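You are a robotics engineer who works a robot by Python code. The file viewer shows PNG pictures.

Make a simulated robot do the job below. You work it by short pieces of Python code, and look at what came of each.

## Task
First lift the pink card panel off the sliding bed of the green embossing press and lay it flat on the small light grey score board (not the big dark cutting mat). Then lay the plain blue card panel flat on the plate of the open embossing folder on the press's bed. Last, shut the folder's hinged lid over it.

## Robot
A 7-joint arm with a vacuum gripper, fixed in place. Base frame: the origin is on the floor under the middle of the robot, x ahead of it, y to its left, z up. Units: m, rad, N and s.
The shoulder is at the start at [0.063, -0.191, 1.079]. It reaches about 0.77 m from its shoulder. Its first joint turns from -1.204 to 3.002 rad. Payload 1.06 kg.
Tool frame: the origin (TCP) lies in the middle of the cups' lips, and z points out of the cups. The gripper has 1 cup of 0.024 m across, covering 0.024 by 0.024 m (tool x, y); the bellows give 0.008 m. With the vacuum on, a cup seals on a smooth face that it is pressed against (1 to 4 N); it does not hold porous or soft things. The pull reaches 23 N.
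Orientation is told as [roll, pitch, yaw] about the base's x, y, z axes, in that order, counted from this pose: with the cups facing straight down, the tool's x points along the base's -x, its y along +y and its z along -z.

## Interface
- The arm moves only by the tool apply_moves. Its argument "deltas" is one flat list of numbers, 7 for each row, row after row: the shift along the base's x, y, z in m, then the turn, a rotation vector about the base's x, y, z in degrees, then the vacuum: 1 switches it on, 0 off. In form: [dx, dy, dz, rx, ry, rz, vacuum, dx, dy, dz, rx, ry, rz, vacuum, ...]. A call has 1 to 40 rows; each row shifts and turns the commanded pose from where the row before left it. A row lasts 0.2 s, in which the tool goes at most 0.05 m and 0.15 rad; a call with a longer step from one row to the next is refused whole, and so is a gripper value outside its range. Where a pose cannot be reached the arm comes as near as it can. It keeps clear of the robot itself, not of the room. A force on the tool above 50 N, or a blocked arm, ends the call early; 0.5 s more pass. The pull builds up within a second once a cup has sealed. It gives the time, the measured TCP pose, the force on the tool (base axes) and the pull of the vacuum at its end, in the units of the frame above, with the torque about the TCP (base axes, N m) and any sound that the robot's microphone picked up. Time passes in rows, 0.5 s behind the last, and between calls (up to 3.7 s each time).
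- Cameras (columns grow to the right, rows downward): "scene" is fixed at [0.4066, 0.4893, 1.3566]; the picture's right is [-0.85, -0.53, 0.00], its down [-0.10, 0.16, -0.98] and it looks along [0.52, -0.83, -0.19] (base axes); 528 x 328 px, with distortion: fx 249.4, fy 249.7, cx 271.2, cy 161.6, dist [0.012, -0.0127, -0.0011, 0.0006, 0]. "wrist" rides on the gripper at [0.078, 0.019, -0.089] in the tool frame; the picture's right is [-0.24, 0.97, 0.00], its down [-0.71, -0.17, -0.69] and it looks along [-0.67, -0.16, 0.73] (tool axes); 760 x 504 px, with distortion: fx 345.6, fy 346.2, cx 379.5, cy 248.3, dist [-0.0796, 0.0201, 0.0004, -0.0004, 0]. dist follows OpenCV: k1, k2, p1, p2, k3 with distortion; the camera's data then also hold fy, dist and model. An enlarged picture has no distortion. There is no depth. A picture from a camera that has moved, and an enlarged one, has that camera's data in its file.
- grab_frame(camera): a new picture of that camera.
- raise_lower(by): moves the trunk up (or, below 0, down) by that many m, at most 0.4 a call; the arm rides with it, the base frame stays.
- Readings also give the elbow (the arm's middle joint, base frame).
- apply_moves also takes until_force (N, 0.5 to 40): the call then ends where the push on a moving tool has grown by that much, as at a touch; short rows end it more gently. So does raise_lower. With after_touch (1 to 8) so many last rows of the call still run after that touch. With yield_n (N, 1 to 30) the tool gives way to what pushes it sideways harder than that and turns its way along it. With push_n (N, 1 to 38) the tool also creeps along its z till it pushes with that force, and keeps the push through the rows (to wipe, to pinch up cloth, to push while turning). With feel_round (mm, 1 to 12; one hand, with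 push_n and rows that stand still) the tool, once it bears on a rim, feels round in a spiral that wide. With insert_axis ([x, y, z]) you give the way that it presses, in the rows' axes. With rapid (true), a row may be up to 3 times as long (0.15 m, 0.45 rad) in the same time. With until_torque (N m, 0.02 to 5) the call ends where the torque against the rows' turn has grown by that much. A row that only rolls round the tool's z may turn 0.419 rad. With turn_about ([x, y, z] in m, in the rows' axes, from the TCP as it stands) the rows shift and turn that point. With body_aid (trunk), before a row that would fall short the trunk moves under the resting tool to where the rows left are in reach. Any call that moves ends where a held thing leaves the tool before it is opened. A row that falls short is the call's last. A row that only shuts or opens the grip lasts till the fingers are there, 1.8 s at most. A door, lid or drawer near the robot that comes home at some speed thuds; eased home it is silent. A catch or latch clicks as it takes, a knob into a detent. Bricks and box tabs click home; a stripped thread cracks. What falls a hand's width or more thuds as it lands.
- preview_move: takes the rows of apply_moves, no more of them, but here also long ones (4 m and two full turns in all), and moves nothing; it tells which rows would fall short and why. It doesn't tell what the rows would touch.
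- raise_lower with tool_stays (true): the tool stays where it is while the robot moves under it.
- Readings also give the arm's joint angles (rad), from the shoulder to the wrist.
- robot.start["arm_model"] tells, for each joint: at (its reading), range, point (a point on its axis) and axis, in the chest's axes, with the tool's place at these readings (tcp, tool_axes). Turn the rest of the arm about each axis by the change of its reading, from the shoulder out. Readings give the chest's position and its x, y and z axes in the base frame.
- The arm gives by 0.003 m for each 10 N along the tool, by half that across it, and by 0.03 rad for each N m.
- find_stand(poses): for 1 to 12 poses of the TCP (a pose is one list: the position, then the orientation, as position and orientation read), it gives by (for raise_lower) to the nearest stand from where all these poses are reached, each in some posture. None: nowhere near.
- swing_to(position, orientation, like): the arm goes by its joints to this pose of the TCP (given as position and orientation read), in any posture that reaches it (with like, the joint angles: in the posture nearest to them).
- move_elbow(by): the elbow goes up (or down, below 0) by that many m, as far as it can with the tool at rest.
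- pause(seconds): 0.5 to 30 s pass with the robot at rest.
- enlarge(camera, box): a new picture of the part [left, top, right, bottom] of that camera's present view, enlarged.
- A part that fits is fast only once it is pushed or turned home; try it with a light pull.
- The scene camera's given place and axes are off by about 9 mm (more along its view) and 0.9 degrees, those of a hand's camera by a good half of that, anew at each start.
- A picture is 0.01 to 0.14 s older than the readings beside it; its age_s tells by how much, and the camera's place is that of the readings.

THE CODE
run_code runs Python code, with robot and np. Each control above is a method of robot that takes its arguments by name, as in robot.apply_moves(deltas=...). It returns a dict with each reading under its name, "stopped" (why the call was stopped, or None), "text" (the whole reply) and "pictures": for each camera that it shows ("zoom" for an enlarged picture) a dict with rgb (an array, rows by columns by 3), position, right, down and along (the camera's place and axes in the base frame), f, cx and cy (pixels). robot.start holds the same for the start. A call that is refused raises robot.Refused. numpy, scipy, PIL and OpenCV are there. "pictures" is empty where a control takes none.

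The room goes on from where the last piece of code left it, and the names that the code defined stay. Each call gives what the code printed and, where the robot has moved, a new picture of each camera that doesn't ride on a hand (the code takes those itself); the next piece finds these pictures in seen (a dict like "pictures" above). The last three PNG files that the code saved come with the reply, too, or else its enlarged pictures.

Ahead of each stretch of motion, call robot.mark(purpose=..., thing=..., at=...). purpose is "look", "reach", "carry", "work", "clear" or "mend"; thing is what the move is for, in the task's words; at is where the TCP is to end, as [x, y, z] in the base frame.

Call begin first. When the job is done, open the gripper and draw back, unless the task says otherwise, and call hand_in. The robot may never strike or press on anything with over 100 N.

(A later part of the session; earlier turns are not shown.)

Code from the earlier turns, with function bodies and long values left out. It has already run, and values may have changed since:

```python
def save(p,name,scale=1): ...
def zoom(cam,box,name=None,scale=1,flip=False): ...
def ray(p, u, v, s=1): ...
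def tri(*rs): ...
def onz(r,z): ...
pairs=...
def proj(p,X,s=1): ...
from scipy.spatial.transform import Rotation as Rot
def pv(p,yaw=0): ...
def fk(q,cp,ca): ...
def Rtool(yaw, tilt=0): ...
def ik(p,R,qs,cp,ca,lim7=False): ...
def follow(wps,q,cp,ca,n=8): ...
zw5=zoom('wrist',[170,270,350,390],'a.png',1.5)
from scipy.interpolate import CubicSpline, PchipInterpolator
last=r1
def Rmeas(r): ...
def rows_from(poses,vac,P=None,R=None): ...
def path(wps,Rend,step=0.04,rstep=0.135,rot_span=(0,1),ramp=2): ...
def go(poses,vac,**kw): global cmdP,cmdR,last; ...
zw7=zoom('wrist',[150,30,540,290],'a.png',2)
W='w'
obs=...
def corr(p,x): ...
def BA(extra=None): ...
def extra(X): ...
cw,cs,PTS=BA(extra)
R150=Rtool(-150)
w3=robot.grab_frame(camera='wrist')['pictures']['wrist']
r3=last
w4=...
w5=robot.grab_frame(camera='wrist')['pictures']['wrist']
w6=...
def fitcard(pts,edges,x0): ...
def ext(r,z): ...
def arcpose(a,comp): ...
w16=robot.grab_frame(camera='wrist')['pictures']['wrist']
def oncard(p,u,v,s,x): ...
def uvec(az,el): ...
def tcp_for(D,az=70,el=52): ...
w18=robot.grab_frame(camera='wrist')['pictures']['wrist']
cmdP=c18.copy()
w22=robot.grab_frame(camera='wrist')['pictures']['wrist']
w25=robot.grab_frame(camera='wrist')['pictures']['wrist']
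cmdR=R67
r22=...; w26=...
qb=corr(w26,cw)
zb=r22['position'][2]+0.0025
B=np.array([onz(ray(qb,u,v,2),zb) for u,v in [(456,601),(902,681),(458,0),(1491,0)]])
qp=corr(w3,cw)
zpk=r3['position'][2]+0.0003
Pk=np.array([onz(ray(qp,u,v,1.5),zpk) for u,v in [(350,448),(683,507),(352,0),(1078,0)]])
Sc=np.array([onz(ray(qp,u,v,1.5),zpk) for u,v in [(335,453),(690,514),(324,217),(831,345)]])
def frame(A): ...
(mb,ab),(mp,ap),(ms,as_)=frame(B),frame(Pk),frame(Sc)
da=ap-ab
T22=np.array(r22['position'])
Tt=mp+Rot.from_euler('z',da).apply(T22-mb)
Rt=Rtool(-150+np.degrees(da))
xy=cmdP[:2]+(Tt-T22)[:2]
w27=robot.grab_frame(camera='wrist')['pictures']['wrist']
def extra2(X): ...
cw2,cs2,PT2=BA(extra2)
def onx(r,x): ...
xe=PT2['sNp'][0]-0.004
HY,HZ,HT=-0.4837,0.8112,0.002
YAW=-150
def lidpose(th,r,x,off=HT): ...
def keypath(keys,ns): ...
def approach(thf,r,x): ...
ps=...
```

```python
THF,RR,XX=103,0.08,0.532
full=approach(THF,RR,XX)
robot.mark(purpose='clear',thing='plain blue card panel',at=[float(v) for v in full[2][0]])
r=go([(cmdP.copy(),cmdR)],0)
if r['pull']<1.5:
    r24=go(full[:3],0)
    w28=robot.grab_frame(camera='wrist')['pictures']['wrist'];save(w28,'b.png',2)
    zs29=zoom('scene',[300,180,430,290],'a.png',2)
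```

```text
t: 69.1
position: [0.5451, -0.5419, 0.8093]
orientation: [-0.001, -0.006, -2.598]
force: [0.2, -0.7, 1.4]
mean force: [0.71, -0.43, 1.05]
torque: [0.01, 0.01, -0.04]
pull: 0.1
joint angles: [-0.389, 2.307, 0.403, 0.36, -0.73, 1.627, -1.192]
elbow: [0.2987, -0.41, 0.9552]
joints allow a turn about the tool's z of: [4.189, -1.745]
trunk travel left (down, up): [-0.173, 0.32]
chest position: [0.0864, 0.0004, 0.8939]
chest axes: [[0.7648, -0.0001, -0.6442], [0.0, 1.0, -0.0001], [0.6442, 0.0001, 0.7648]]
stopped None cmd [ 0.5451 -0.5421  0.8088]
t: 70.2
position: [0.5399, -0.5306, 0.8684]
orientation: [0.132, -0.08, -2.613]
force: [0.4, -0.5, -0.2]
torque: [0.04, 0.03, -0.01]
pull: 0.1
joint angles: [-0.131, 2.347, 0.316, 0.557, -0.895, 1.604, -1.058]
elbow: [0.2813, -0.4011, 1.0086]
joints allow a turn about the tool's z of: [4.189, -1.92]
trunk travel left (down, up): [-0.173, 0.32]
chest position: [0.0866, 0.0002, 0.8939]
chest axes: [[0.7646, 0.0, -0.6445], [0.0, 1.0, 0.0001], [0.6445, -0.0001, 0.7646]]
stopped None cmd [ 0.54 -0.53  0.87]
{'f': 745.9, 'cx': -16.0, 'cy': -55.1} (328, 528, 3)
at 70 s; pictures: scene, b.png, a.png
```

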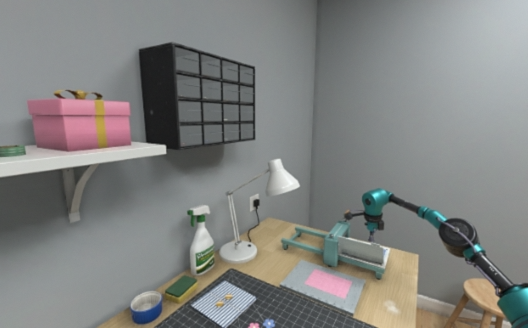

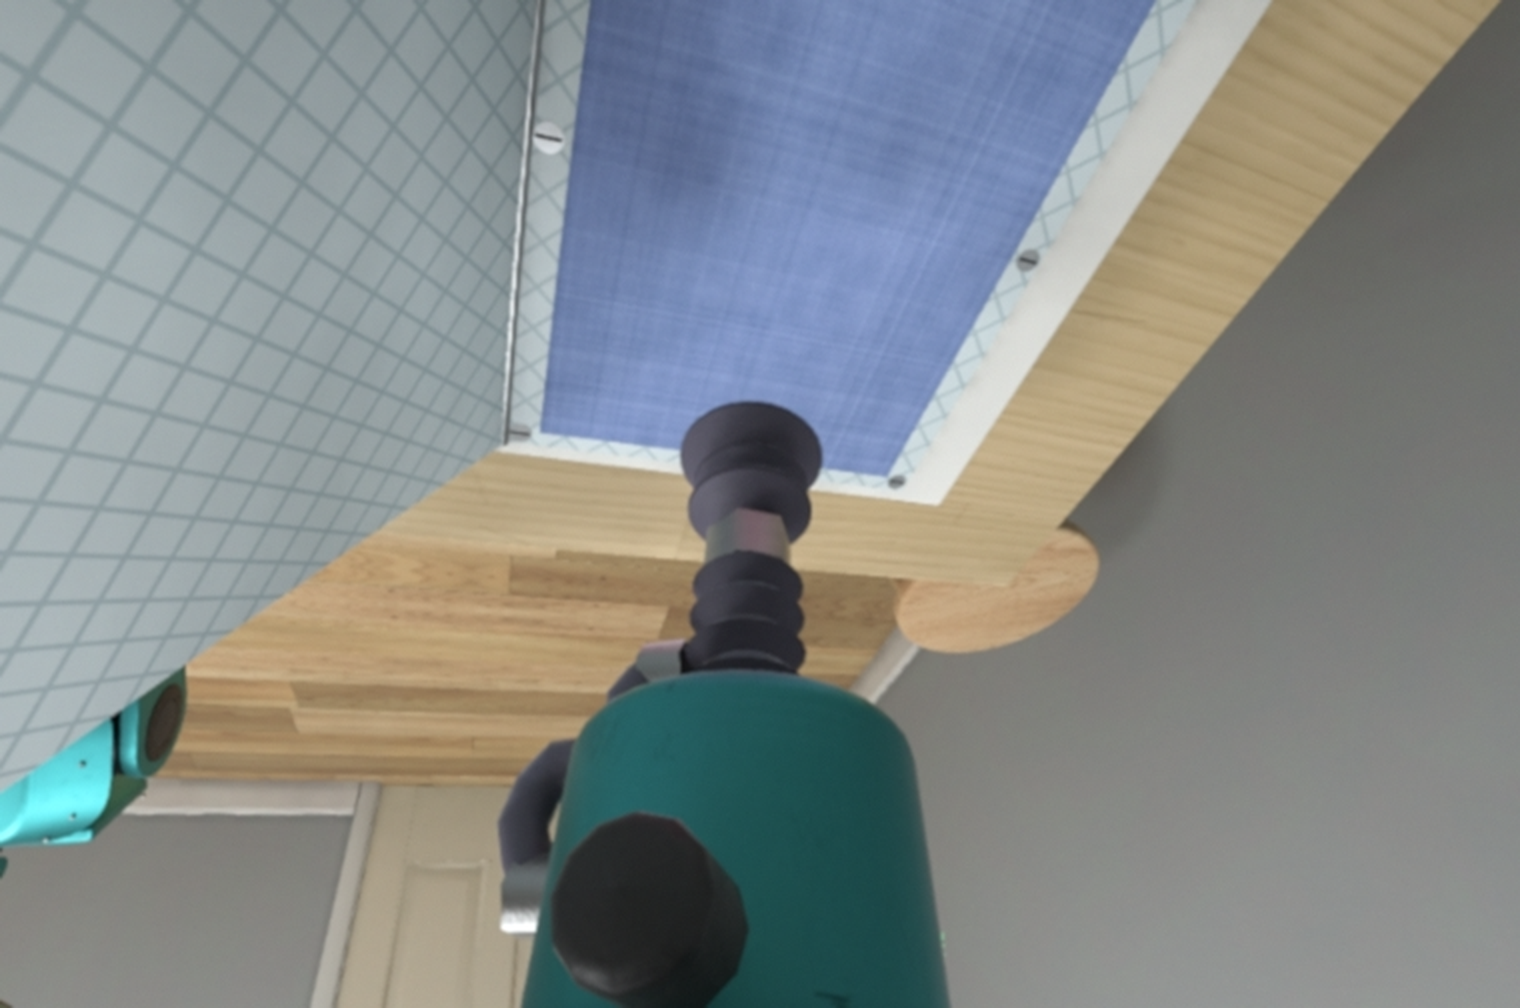

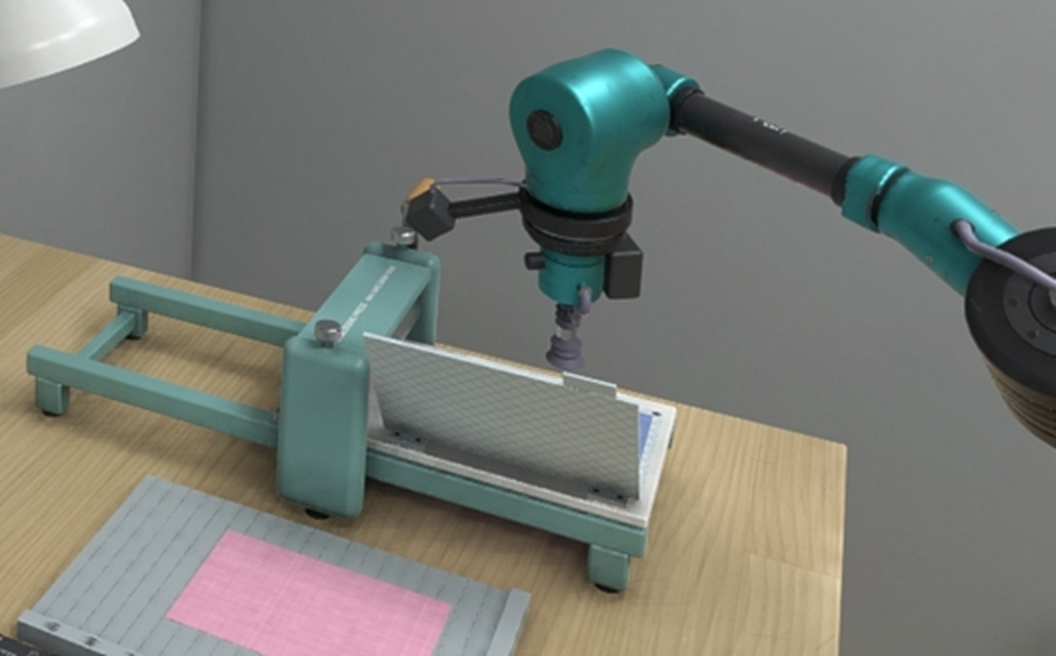

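```python
robot.mark(purpose='reach',thing="embossing folder's hinged lid",at=[float(v) for v in full[14][0]])
pr=robot.preview_move(deltas=rows_from(full[3:],0));print(pr['text'])
if 'every row' in pr['text']:
    r25=go(full[3:15],0)
    w29=robot.grab_frame(camera='wrist')['pictures']['wrist'];save(w29,'b.png',2)
    zs30=zoom('scene',[300,190,440,310],'a.png',2)
```

```text
every row is in reach
t: 73.1
position: [0.5315, -0.4145, 0.8767]
orientation: [1.464, -0.531, -3.087]
force: [1.3, -0.7, -0.3]
torque: [0.02, -0.02, -0.02]
pull: 0.0
joint angles: [-0.173, 2.541, 0.644, 1.504, -2.213, 2.005, -0.077]
elbow: [0.3124, -0.3466, 1.0303]
joints allow a turn about the tool's z of: [2.967, -2.793]
trunk travel left (down, up): [-0.173, 0.32]
chest position: [0.0861, 0.0004, 0.8945]
chest axes: [[0.7653, 0.0, -0.6437], [0.0, 1.0, -0.0001], [0.6437, 0.0001, 0.7653]]
stopped None cmd [ 0.532  -0.414   0.8777]
{'f': 682.7, 'cx': -6.1, 'cy': -77.8} (328, 528, 3)
at 73 s; pictures: scene, b.png, a.png
```

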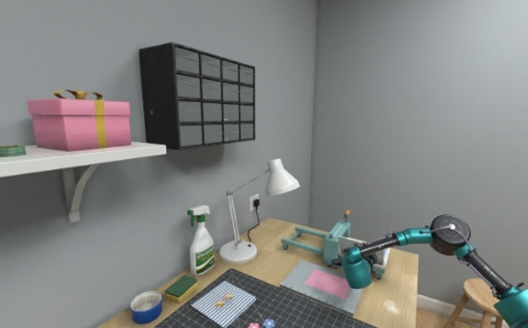

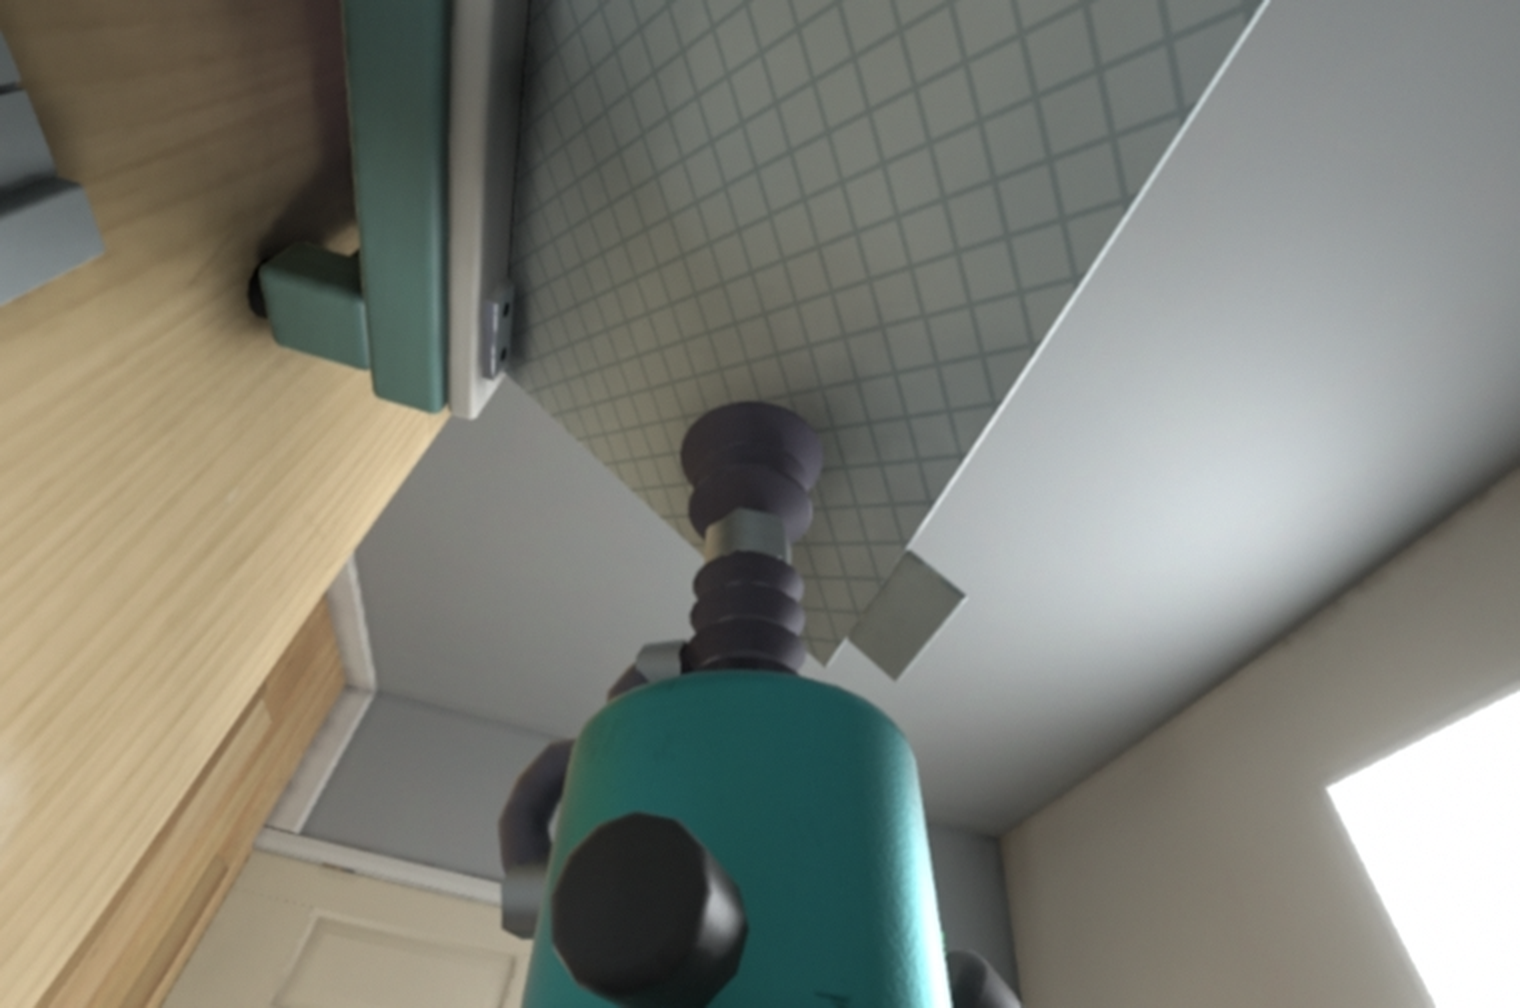

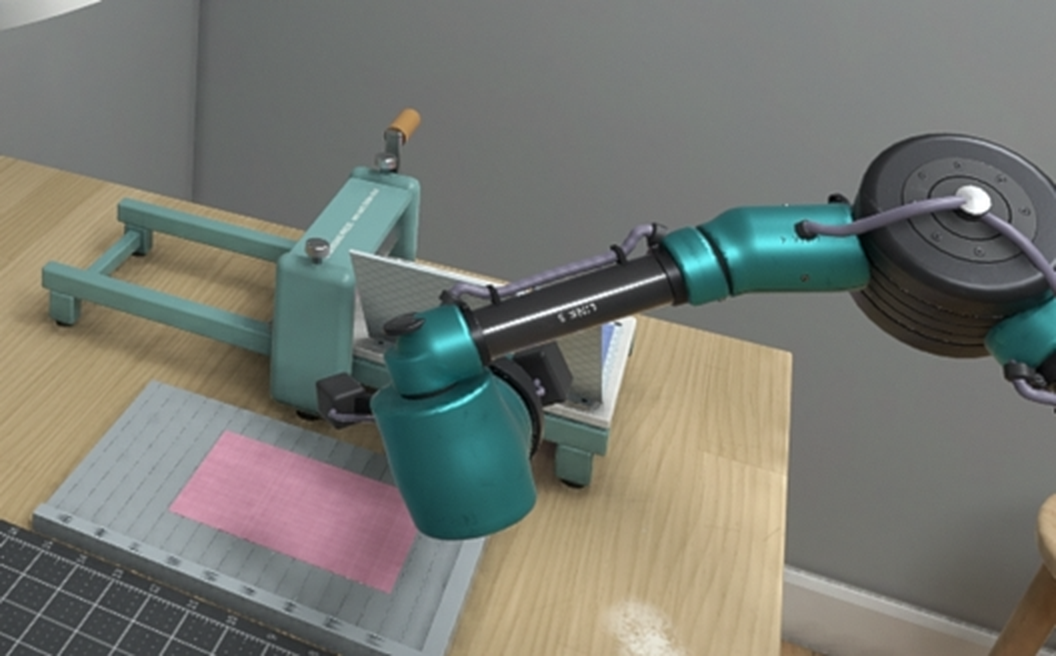

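```python
robot.mark(purpose='work',thing="embossing folder's hinged lid",at=[float(v) for v in lidpose(0,RR,XX)[0]])
ps=full[15:]+[lidpose(t,RR,XX) for t in (102,101,100)]
vac=[0]*len(full[15:])+[0,1,1]
cEnd=ps[-1]
r26=go(ps,vac,until_force=6)
w30=robot.grab_frame(camera='wrist')['pictures']['wrist'];save(w30,'b.png',2)
zs31=zoom('scene',[300,190,440,310],'a.png',2)
```

```text
t: 76.2
position: [0.5319, -0.4681, 0.8886]
orientation: [1.772, -0.524, 3.037]
force: [1.2, 1.2, 1.6]
torque: [-0.01, 0.06, 0.0]
pull: 22.7
joint angles: [-0.176, 2.552, 0.452, 1.478, -2.4, 1.972, -0.058]
elbow: [0.3154, -0.3487, 1.0263]
joints allow a turn about the tool's z of: [2.967, -2.967]
trunk travel left (down, up): [-0.173, 0.32]
chest position: [0.0863, 0.0004, 0.8944]
chest axes: [[0.7651, -0.0001, -0.6439], [0.0, 1.0, -0.0001], [0.6439, 0.0001, 0.7651]]
stopped None cmd [ 0.5319 -0.4681  0.8886]
{'f': 682.7, 'cx': -6.1, 'cy': -77.8} (328, 528, 3)
at 76 s; pictures: scene, b.png, a.png
```

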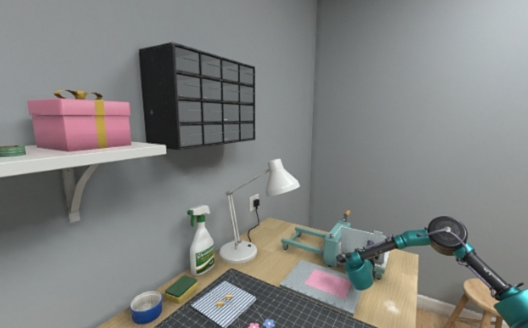

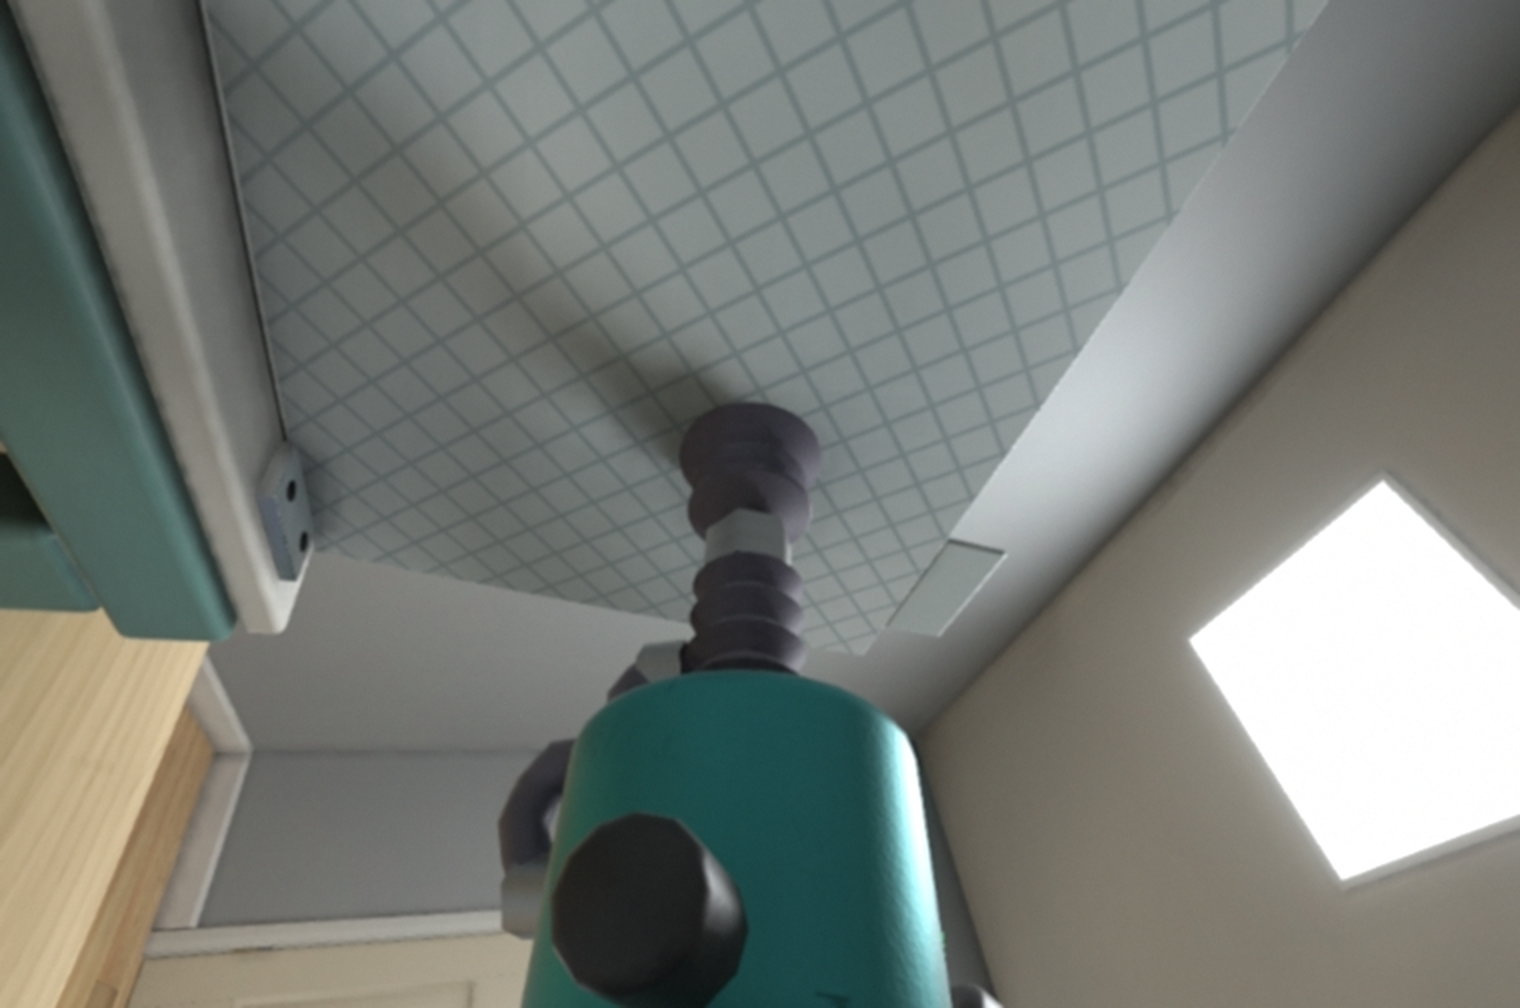

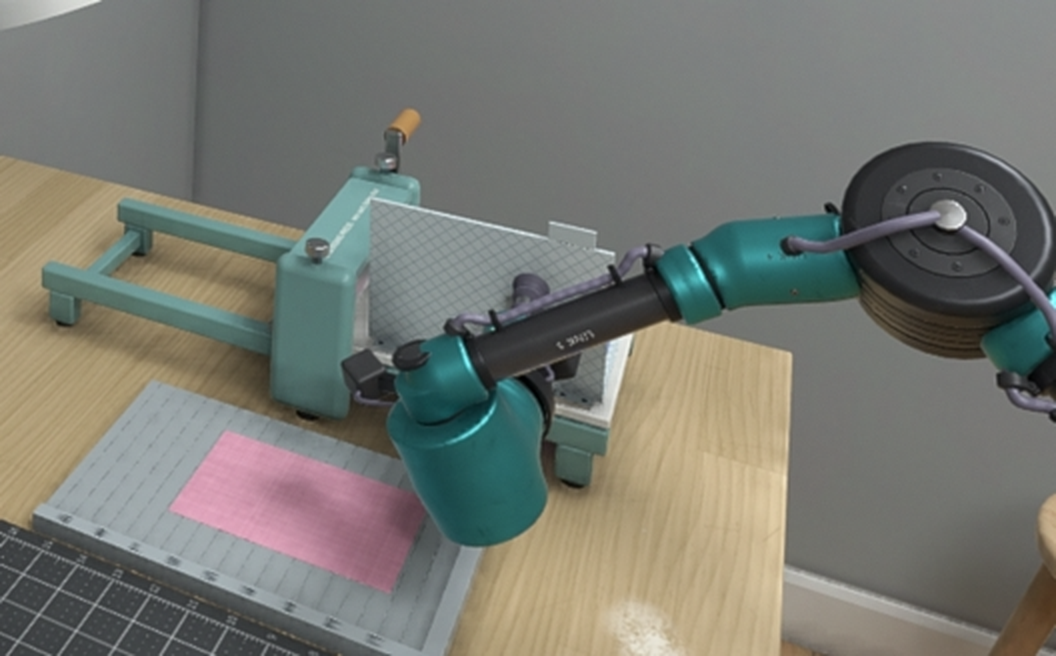

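```python
cmdP,cmdR=cEnd[0].copy(),cEnd[1]
ths=[98]+list(np.linspace(94.6,8,26))
ps=[lidpose(t,RR,XX) for t in ths]
pr=robot.preview_move(deltas=rows_from(ps+[lidpose(-3,RR,XX)],1));print(pr['text'])
if 'every row' in pr['text']:
    cEnd=ps[-1]
    r27=go(ps,1,until_force=8)
    w31=robot.grab_frame(camera='wrist')['pictures']['wrist'];save(w31,'b.png',2)
    zs32=zoom('scene',[300,180,430,290],'a.png',2)
```

```text
every row is in reach
t: 81.9
position: [0.5334, -0.5622, 0.8226]
orientation: [0.121, -0.068, -2.609]
force: [0.8, 3.5, -0.3]
torque: [0.0, 0.03, 0.02]
pull: 22.7
joint angles: [-0.367, 2.19, 0.929, 0.478, -1.363, 1.649, -1.093]
elbow: [0.2801, -0.421, 0.958]
joints allow a turn about the tool's z of: [4.014, -1.92]
trunk travel left (down, up): [-0.173, 0.32]
chest position: [0.0862, -0.0005, 0.893]
chest axes: [[0.7645, 0.0, -0.6446], [0.0, 1.0, 0.0], [0.6446, 0.0, 0.7645]]
stopped None cmd [ 0.5334 -0.5622  0.8226]
{'f': 745.9, 'cx': -16.0, 'cy': -55.1} (328, 528, 3)
at 82 s; pictures: scene, b.png, a.png
```

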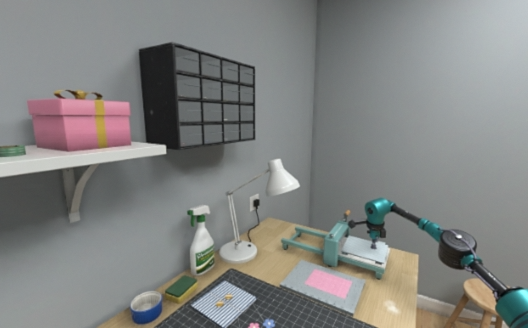

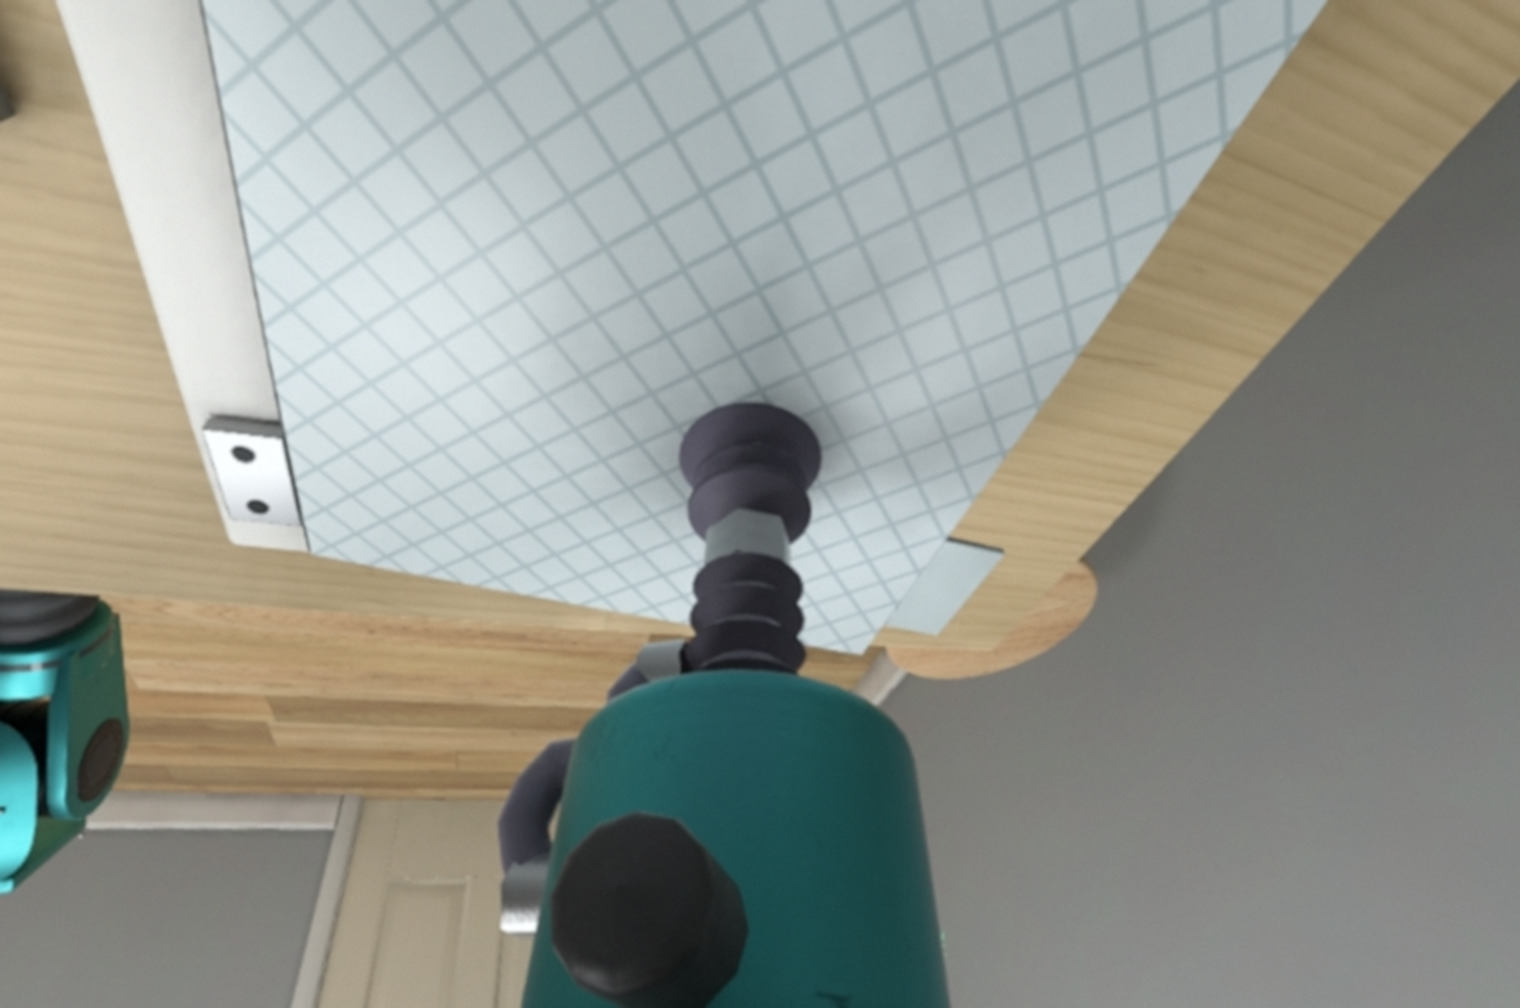

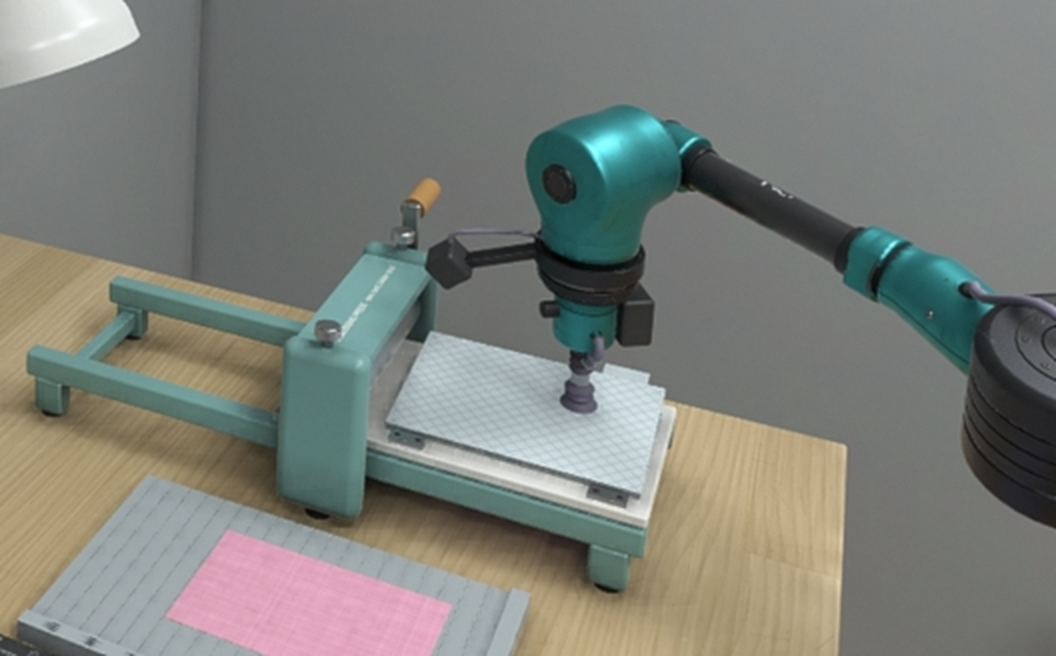

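```python
cmdP,cmdR=cEnd[0].copy(),cEnd[1]
ps=[lidpose(t,RR-0.0005,XX) for t in (6,4,2.5,1.2,0)]
ps+=[(ps[-1][0]+[0,0,-0.0015*(i+1)],ps[-1][1]) for i in range(4)]
r28=go(ps,1,until_force=3.5)
w32=robot.grab_frame(camera='wrist')['pictures']['wrist'];save(w32,'b.png',2)
zs33=zoom('scene',[320,222,408,286],'a.png',2)
```

```text
t: 82.8
position: [0.5313, -0.5623, 0.8218]
orientation: [0.106, -0.061, -2.609]
force: [-0.9, 1.5, -0.2]
torque: [-0.03, -0.04, -0.03]
pull: 23.1
joint angles: [-0.382, 2.201, 0.934, 0.445, -1.344, 1.66, -1.108]
elbow: [0.2844, -0.4226, 0.958]
joints allow a turn about the tool's z of: [4.014, -1.745]
trunk travel left (down, up): [-0.173, 0.32]
chest position: [0.0861, -0.0005, 0.8931]
chest axes: [[0.7646, 0.0, -0.6445], [0.0, 1.0, -0.0001], [0.6445, 0.0, 0.7646]]
stopped in row 2: the force on the tool changed by as much as was asked; the commanded pose now lies on the row's line, as far along as the tool got
stopped stopped in row 2: the force on the tool changed by as much as was asked; the commanded pose now lies on the row's line, as far along as the tool got cmd [ 0.5313 -0.5623  0.8218]
{'f': 1282.0, 'cx': -211.9, 'cy': -309.7} (328, 528, 3)
at 83 s; pictures: scene, b.png, a.png
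```

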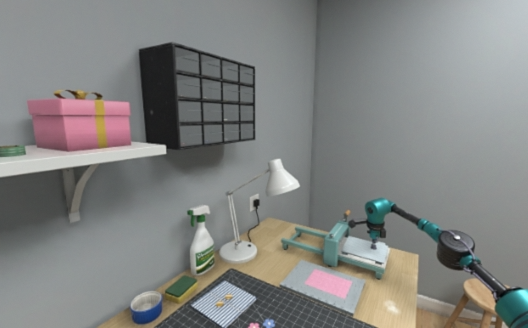

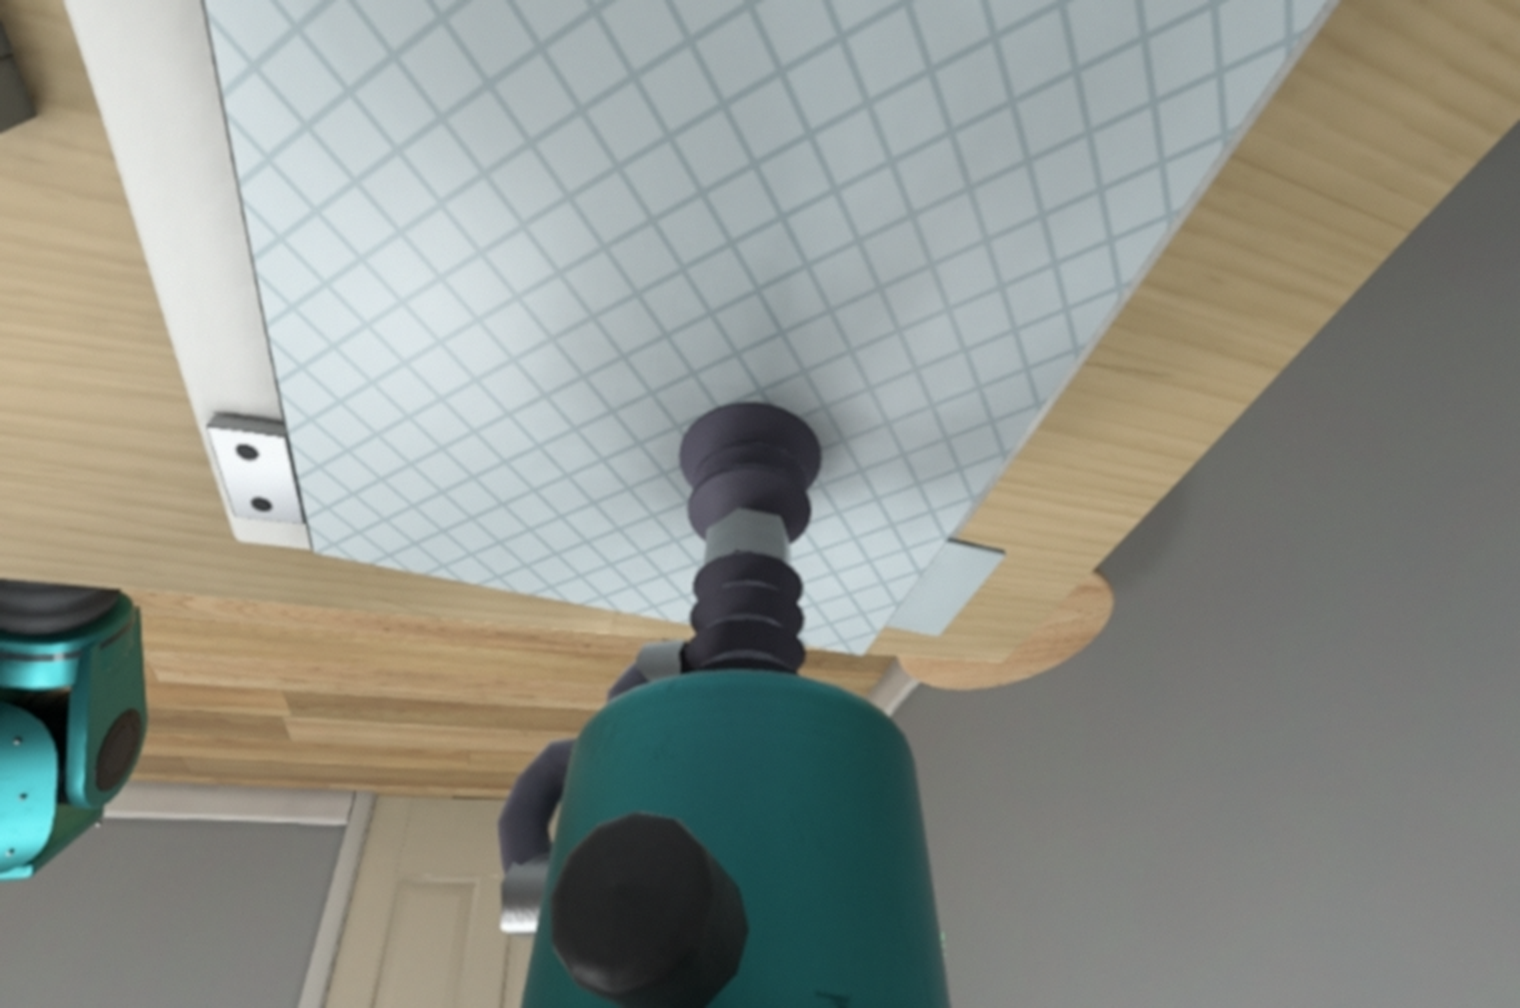

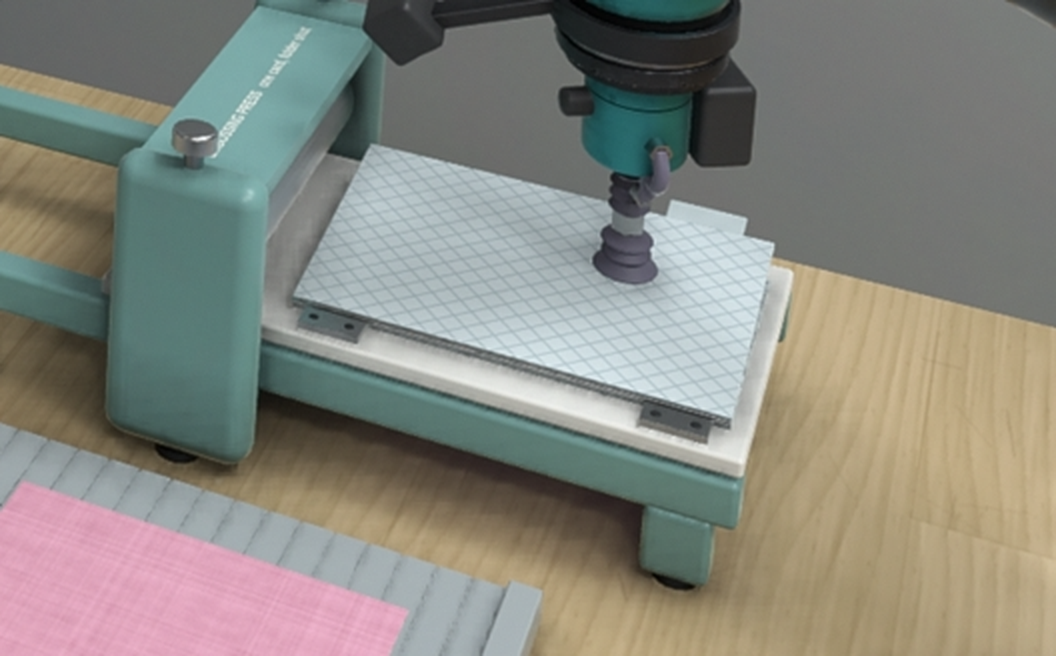

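```python
p0=np.array(r28['position']);cmdP=p0.copy();cmdR=Rtool(YAW,-7)
ps=[(np.array([p0[0],y,z]),Rtool(YAW,-t)) for y,z,t in [(-0.5626,0.8193,5),(-0.5628,0.8168,3),(-0.5628,0.8146,1.4),(-0.5628,0.8128,0),(-0.5628,0.8112,0),(-0.5628,0.8097,0)]]
r29=go(ps,1,until_force=8)
w33=robot.grab_frame(camera='wrist')['pictures']['wrist'];save(w33,'b.png',2)
zs34=zoom('scene',[320,222,408,286],'a.png',2)
```

```text
t: 84.3
position: [0.5329, -0.5632, 0.8128]
orientation: [-0.009, 0.01, -2.603]
force: [1.7, 0.1, 5.6]
torque: [-0.18, 0.05, 0.02]
pull: 22.7
joint angles: [-0.536, 2.288, 0.984, 0.133, -1.204, 1.751, -1.29]
elbow: [0.3092, -0.4025, 0.9377]
joints allow a turn about the tool's z of: [4.189, -1.745]
trunk travel left (down, up): [-0.173, 0.32]
chest position: [0.0859, -0.0003, 0.8932]
chest axes: [[0.7648, -0.0001, -0.6443], [-0.0001, 1.0, -0.0002], [0.6443, 0.0002, 0.7648]]
heard: thud
stopped None cmd [ 0.5329 -0.5632  0.8128]
{'f': 1282.0, 'cx': -211.9, 'cy': -309.7} (328, 528, 3)
at 84 s; pictures: scene, b.png, a.png
```

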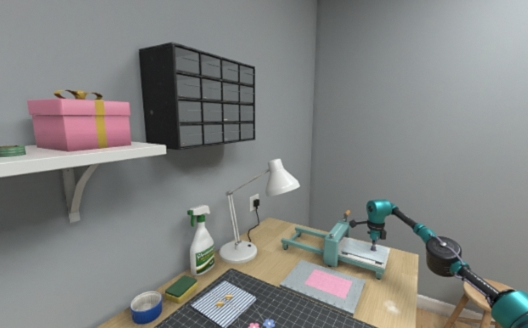

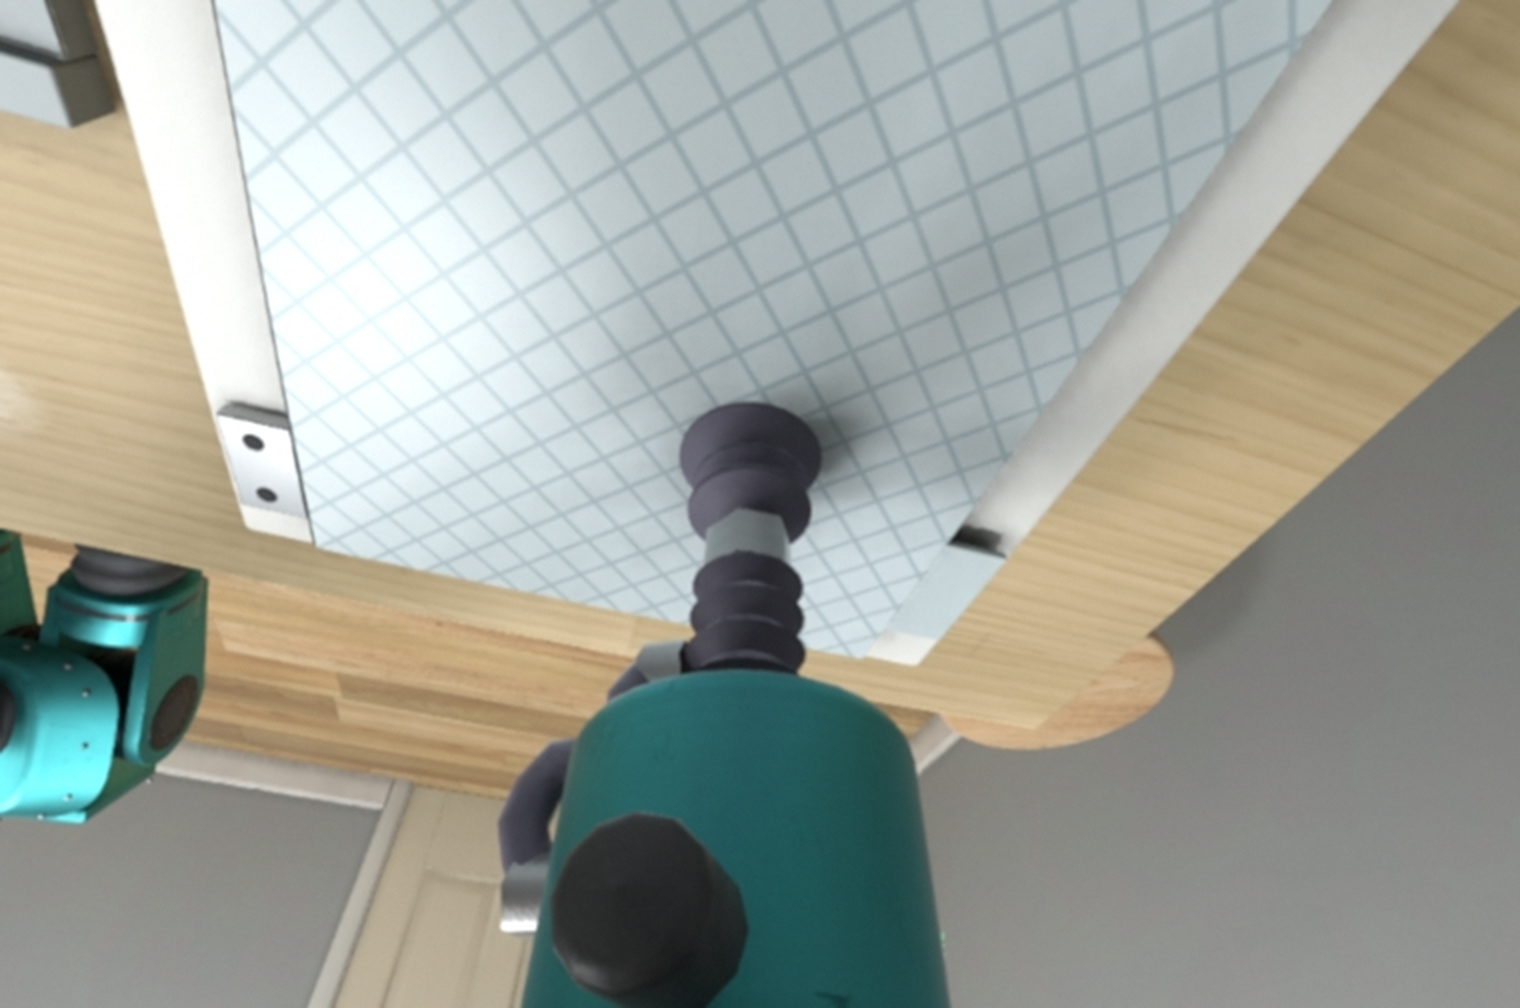

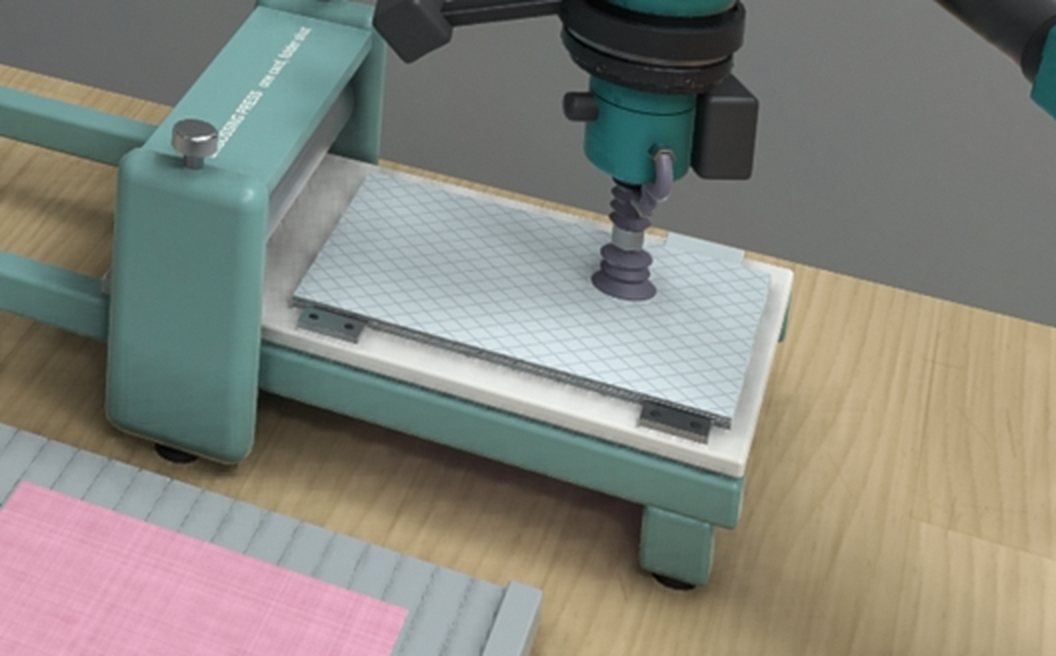

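```python
robot.mark(purpose='clear',thing="embossing folder's hinged lid",at=[0.45,-0.48,0.94])
cmdR=R150
r=go([(cmdP.copy(),cmdR)],0)
if r['pull']<1.5:
    ps=path([[0.529,-0.561,0.83],[0.50,-0.533,0.89],[0.45,-0.48,0.94]],R150,step=0.04,ramp=2)
    pr=robot.preview_move(deltas=rows_from(ps,0));print(len(ps),pr['text'])
    if 'every row' in pr['text']:
        r30=go(ps,0)
        zs35=zoom('scene',[320,222,408,286],'a.png',2)
        zs36=zoom('scene',[264,190,440,328],'b.png',2)
        w34=robot.grab_frame(camera='wrist')['pictures']['wrist'];save(w34,'c.png',1.5)
```

```text
t: 84.8
position: [0.5317, -0.5623, 0.8098]
orientation: [-0.015, 0.008, -2.602]
force: [1.5, 0.1, 2.5]
mean force: [1.36, -0.25, 4.06]
torque: [-0.02, 0.03, 0.02]
pull: 0.0
joint angles: [-0.546, 2.292, 0.986, 0.119, -1.197, 1.756, -1.299]
elbow: [0.3139, -0.4048, 0.9334]
joints allow a turn about the tool's z of: [4.189, -1.745]
trunk travel left (down, up): [-0.173, 0.32]
chest position: [0.0861, -0.0004, 0.893]
chest axes: [[0.7646, -0.0001, -0.6445], [0.0, 1.0, -0.0001], [0.6445, 0.0001, 0.7646]]
stopped None cmd [ 0.5329 -0.5632  0.8128]
7 every row is in reach
t: 86.7
position: [0.4471, -0.4771, 0.9351]
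orientation: [-0.015, 0.01, -2.603]
force: [-1.2, -0.2, -0.5]
torque: [0.03, 0.03, 0.01]
pull: 0.1
joint angles: [0.199, 2.039, 0.764, 1.0, -1.304, 1.962, -0.77]
elbow: [0.1946, -0.4518, 1.0062]
joints allow a turn about the tool's z of: [3.84, -2.094]
trunk travel left (down, up): [-0.173, 0.32]
chest position: [0.086, -0.0006, 0.8933]
chest axes: [[0.7648, 0.0, -0.6443], [0.0, 1.0, 0.0001], [0.6443, -0.0001, 0.7648]]
stopped None cmd [ 0.45 -0.48  0.94]
{'f': 1282.0, 'cx': -211.9, 'cy': -309.7} (328, 528, 3)
{'f': 593.0, 'cx': 72.0, 'cy': -67.6} (328, 528, 3)
at 87 s; pictures: scene, a.png, b.png, c.png
```

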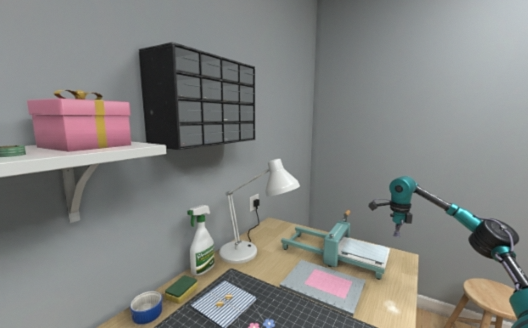

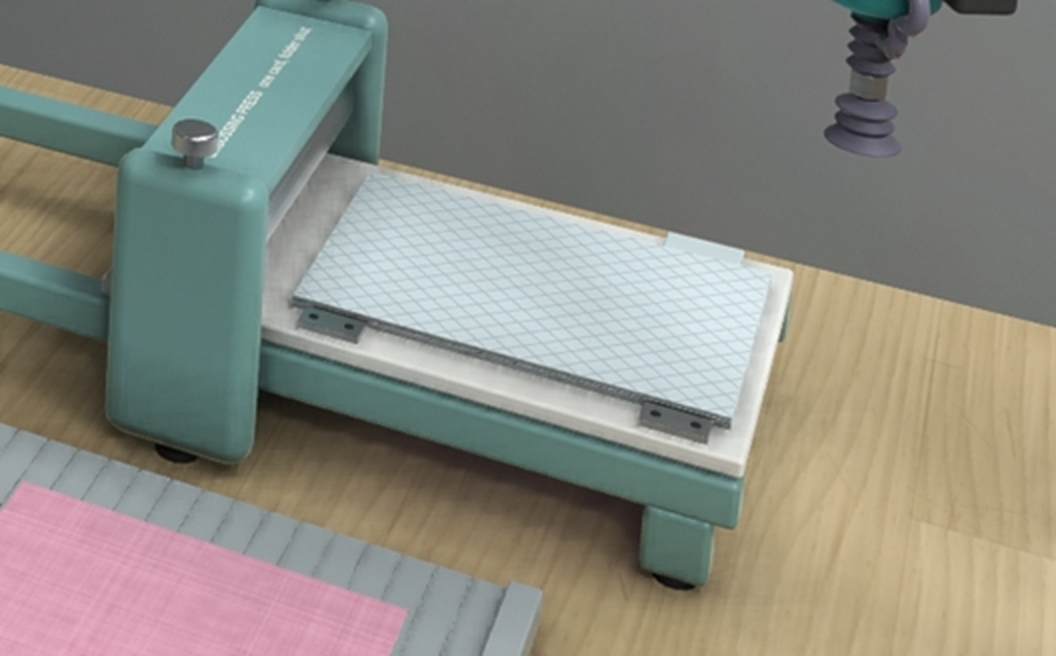

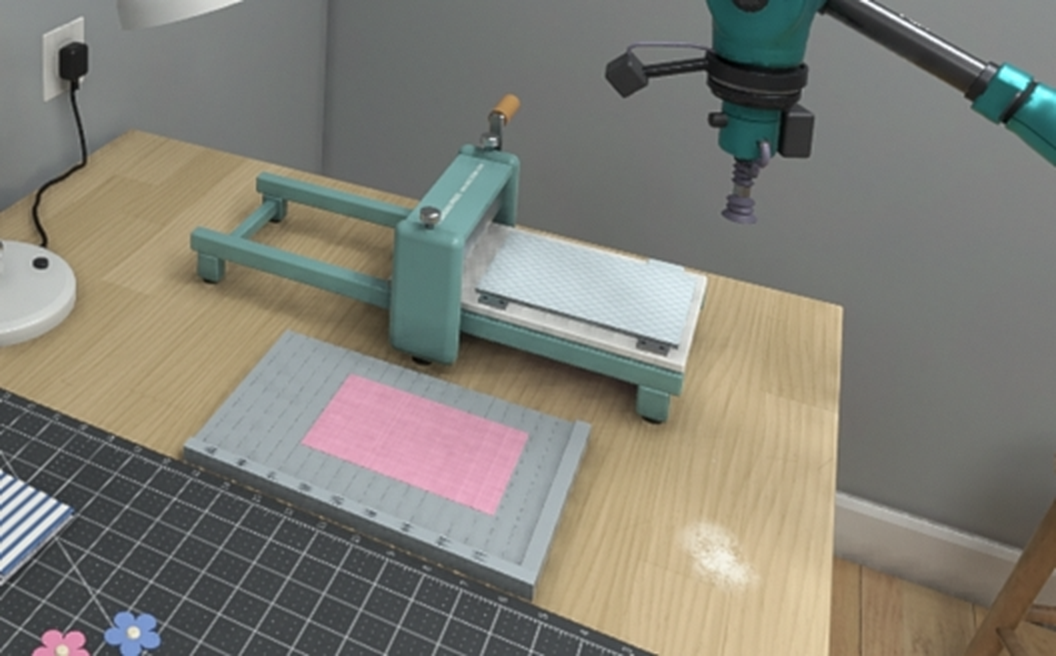

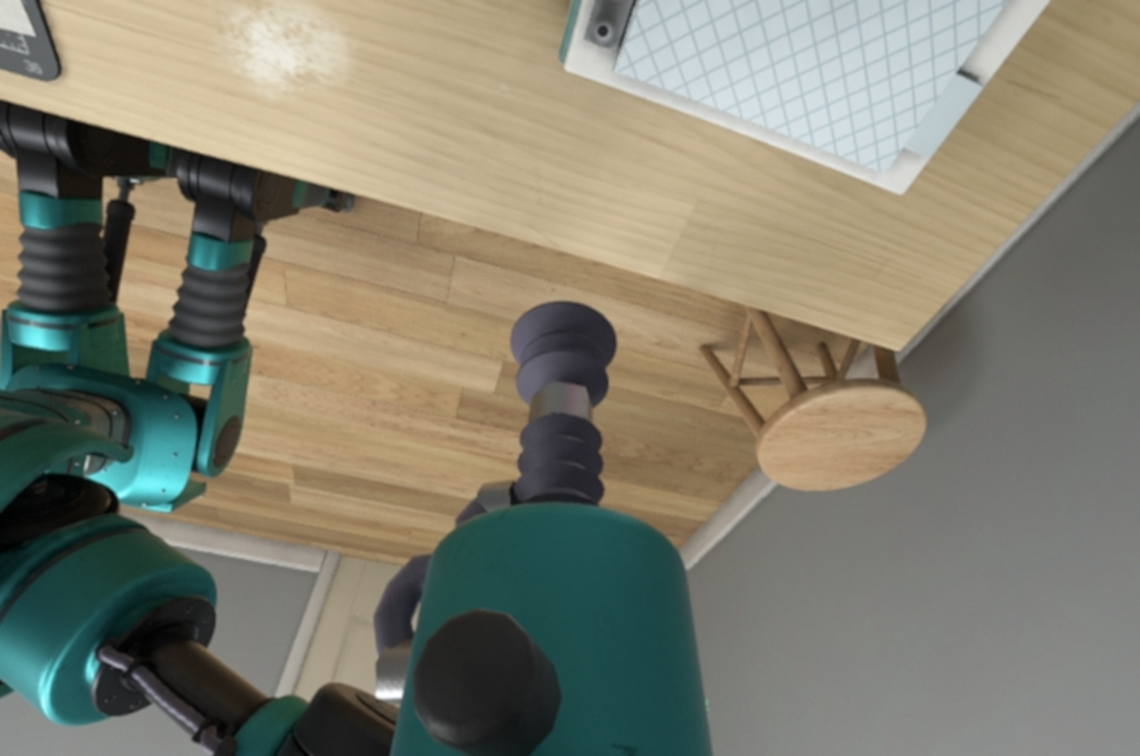

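Request:
hand_in()

```text
Handed in.
```

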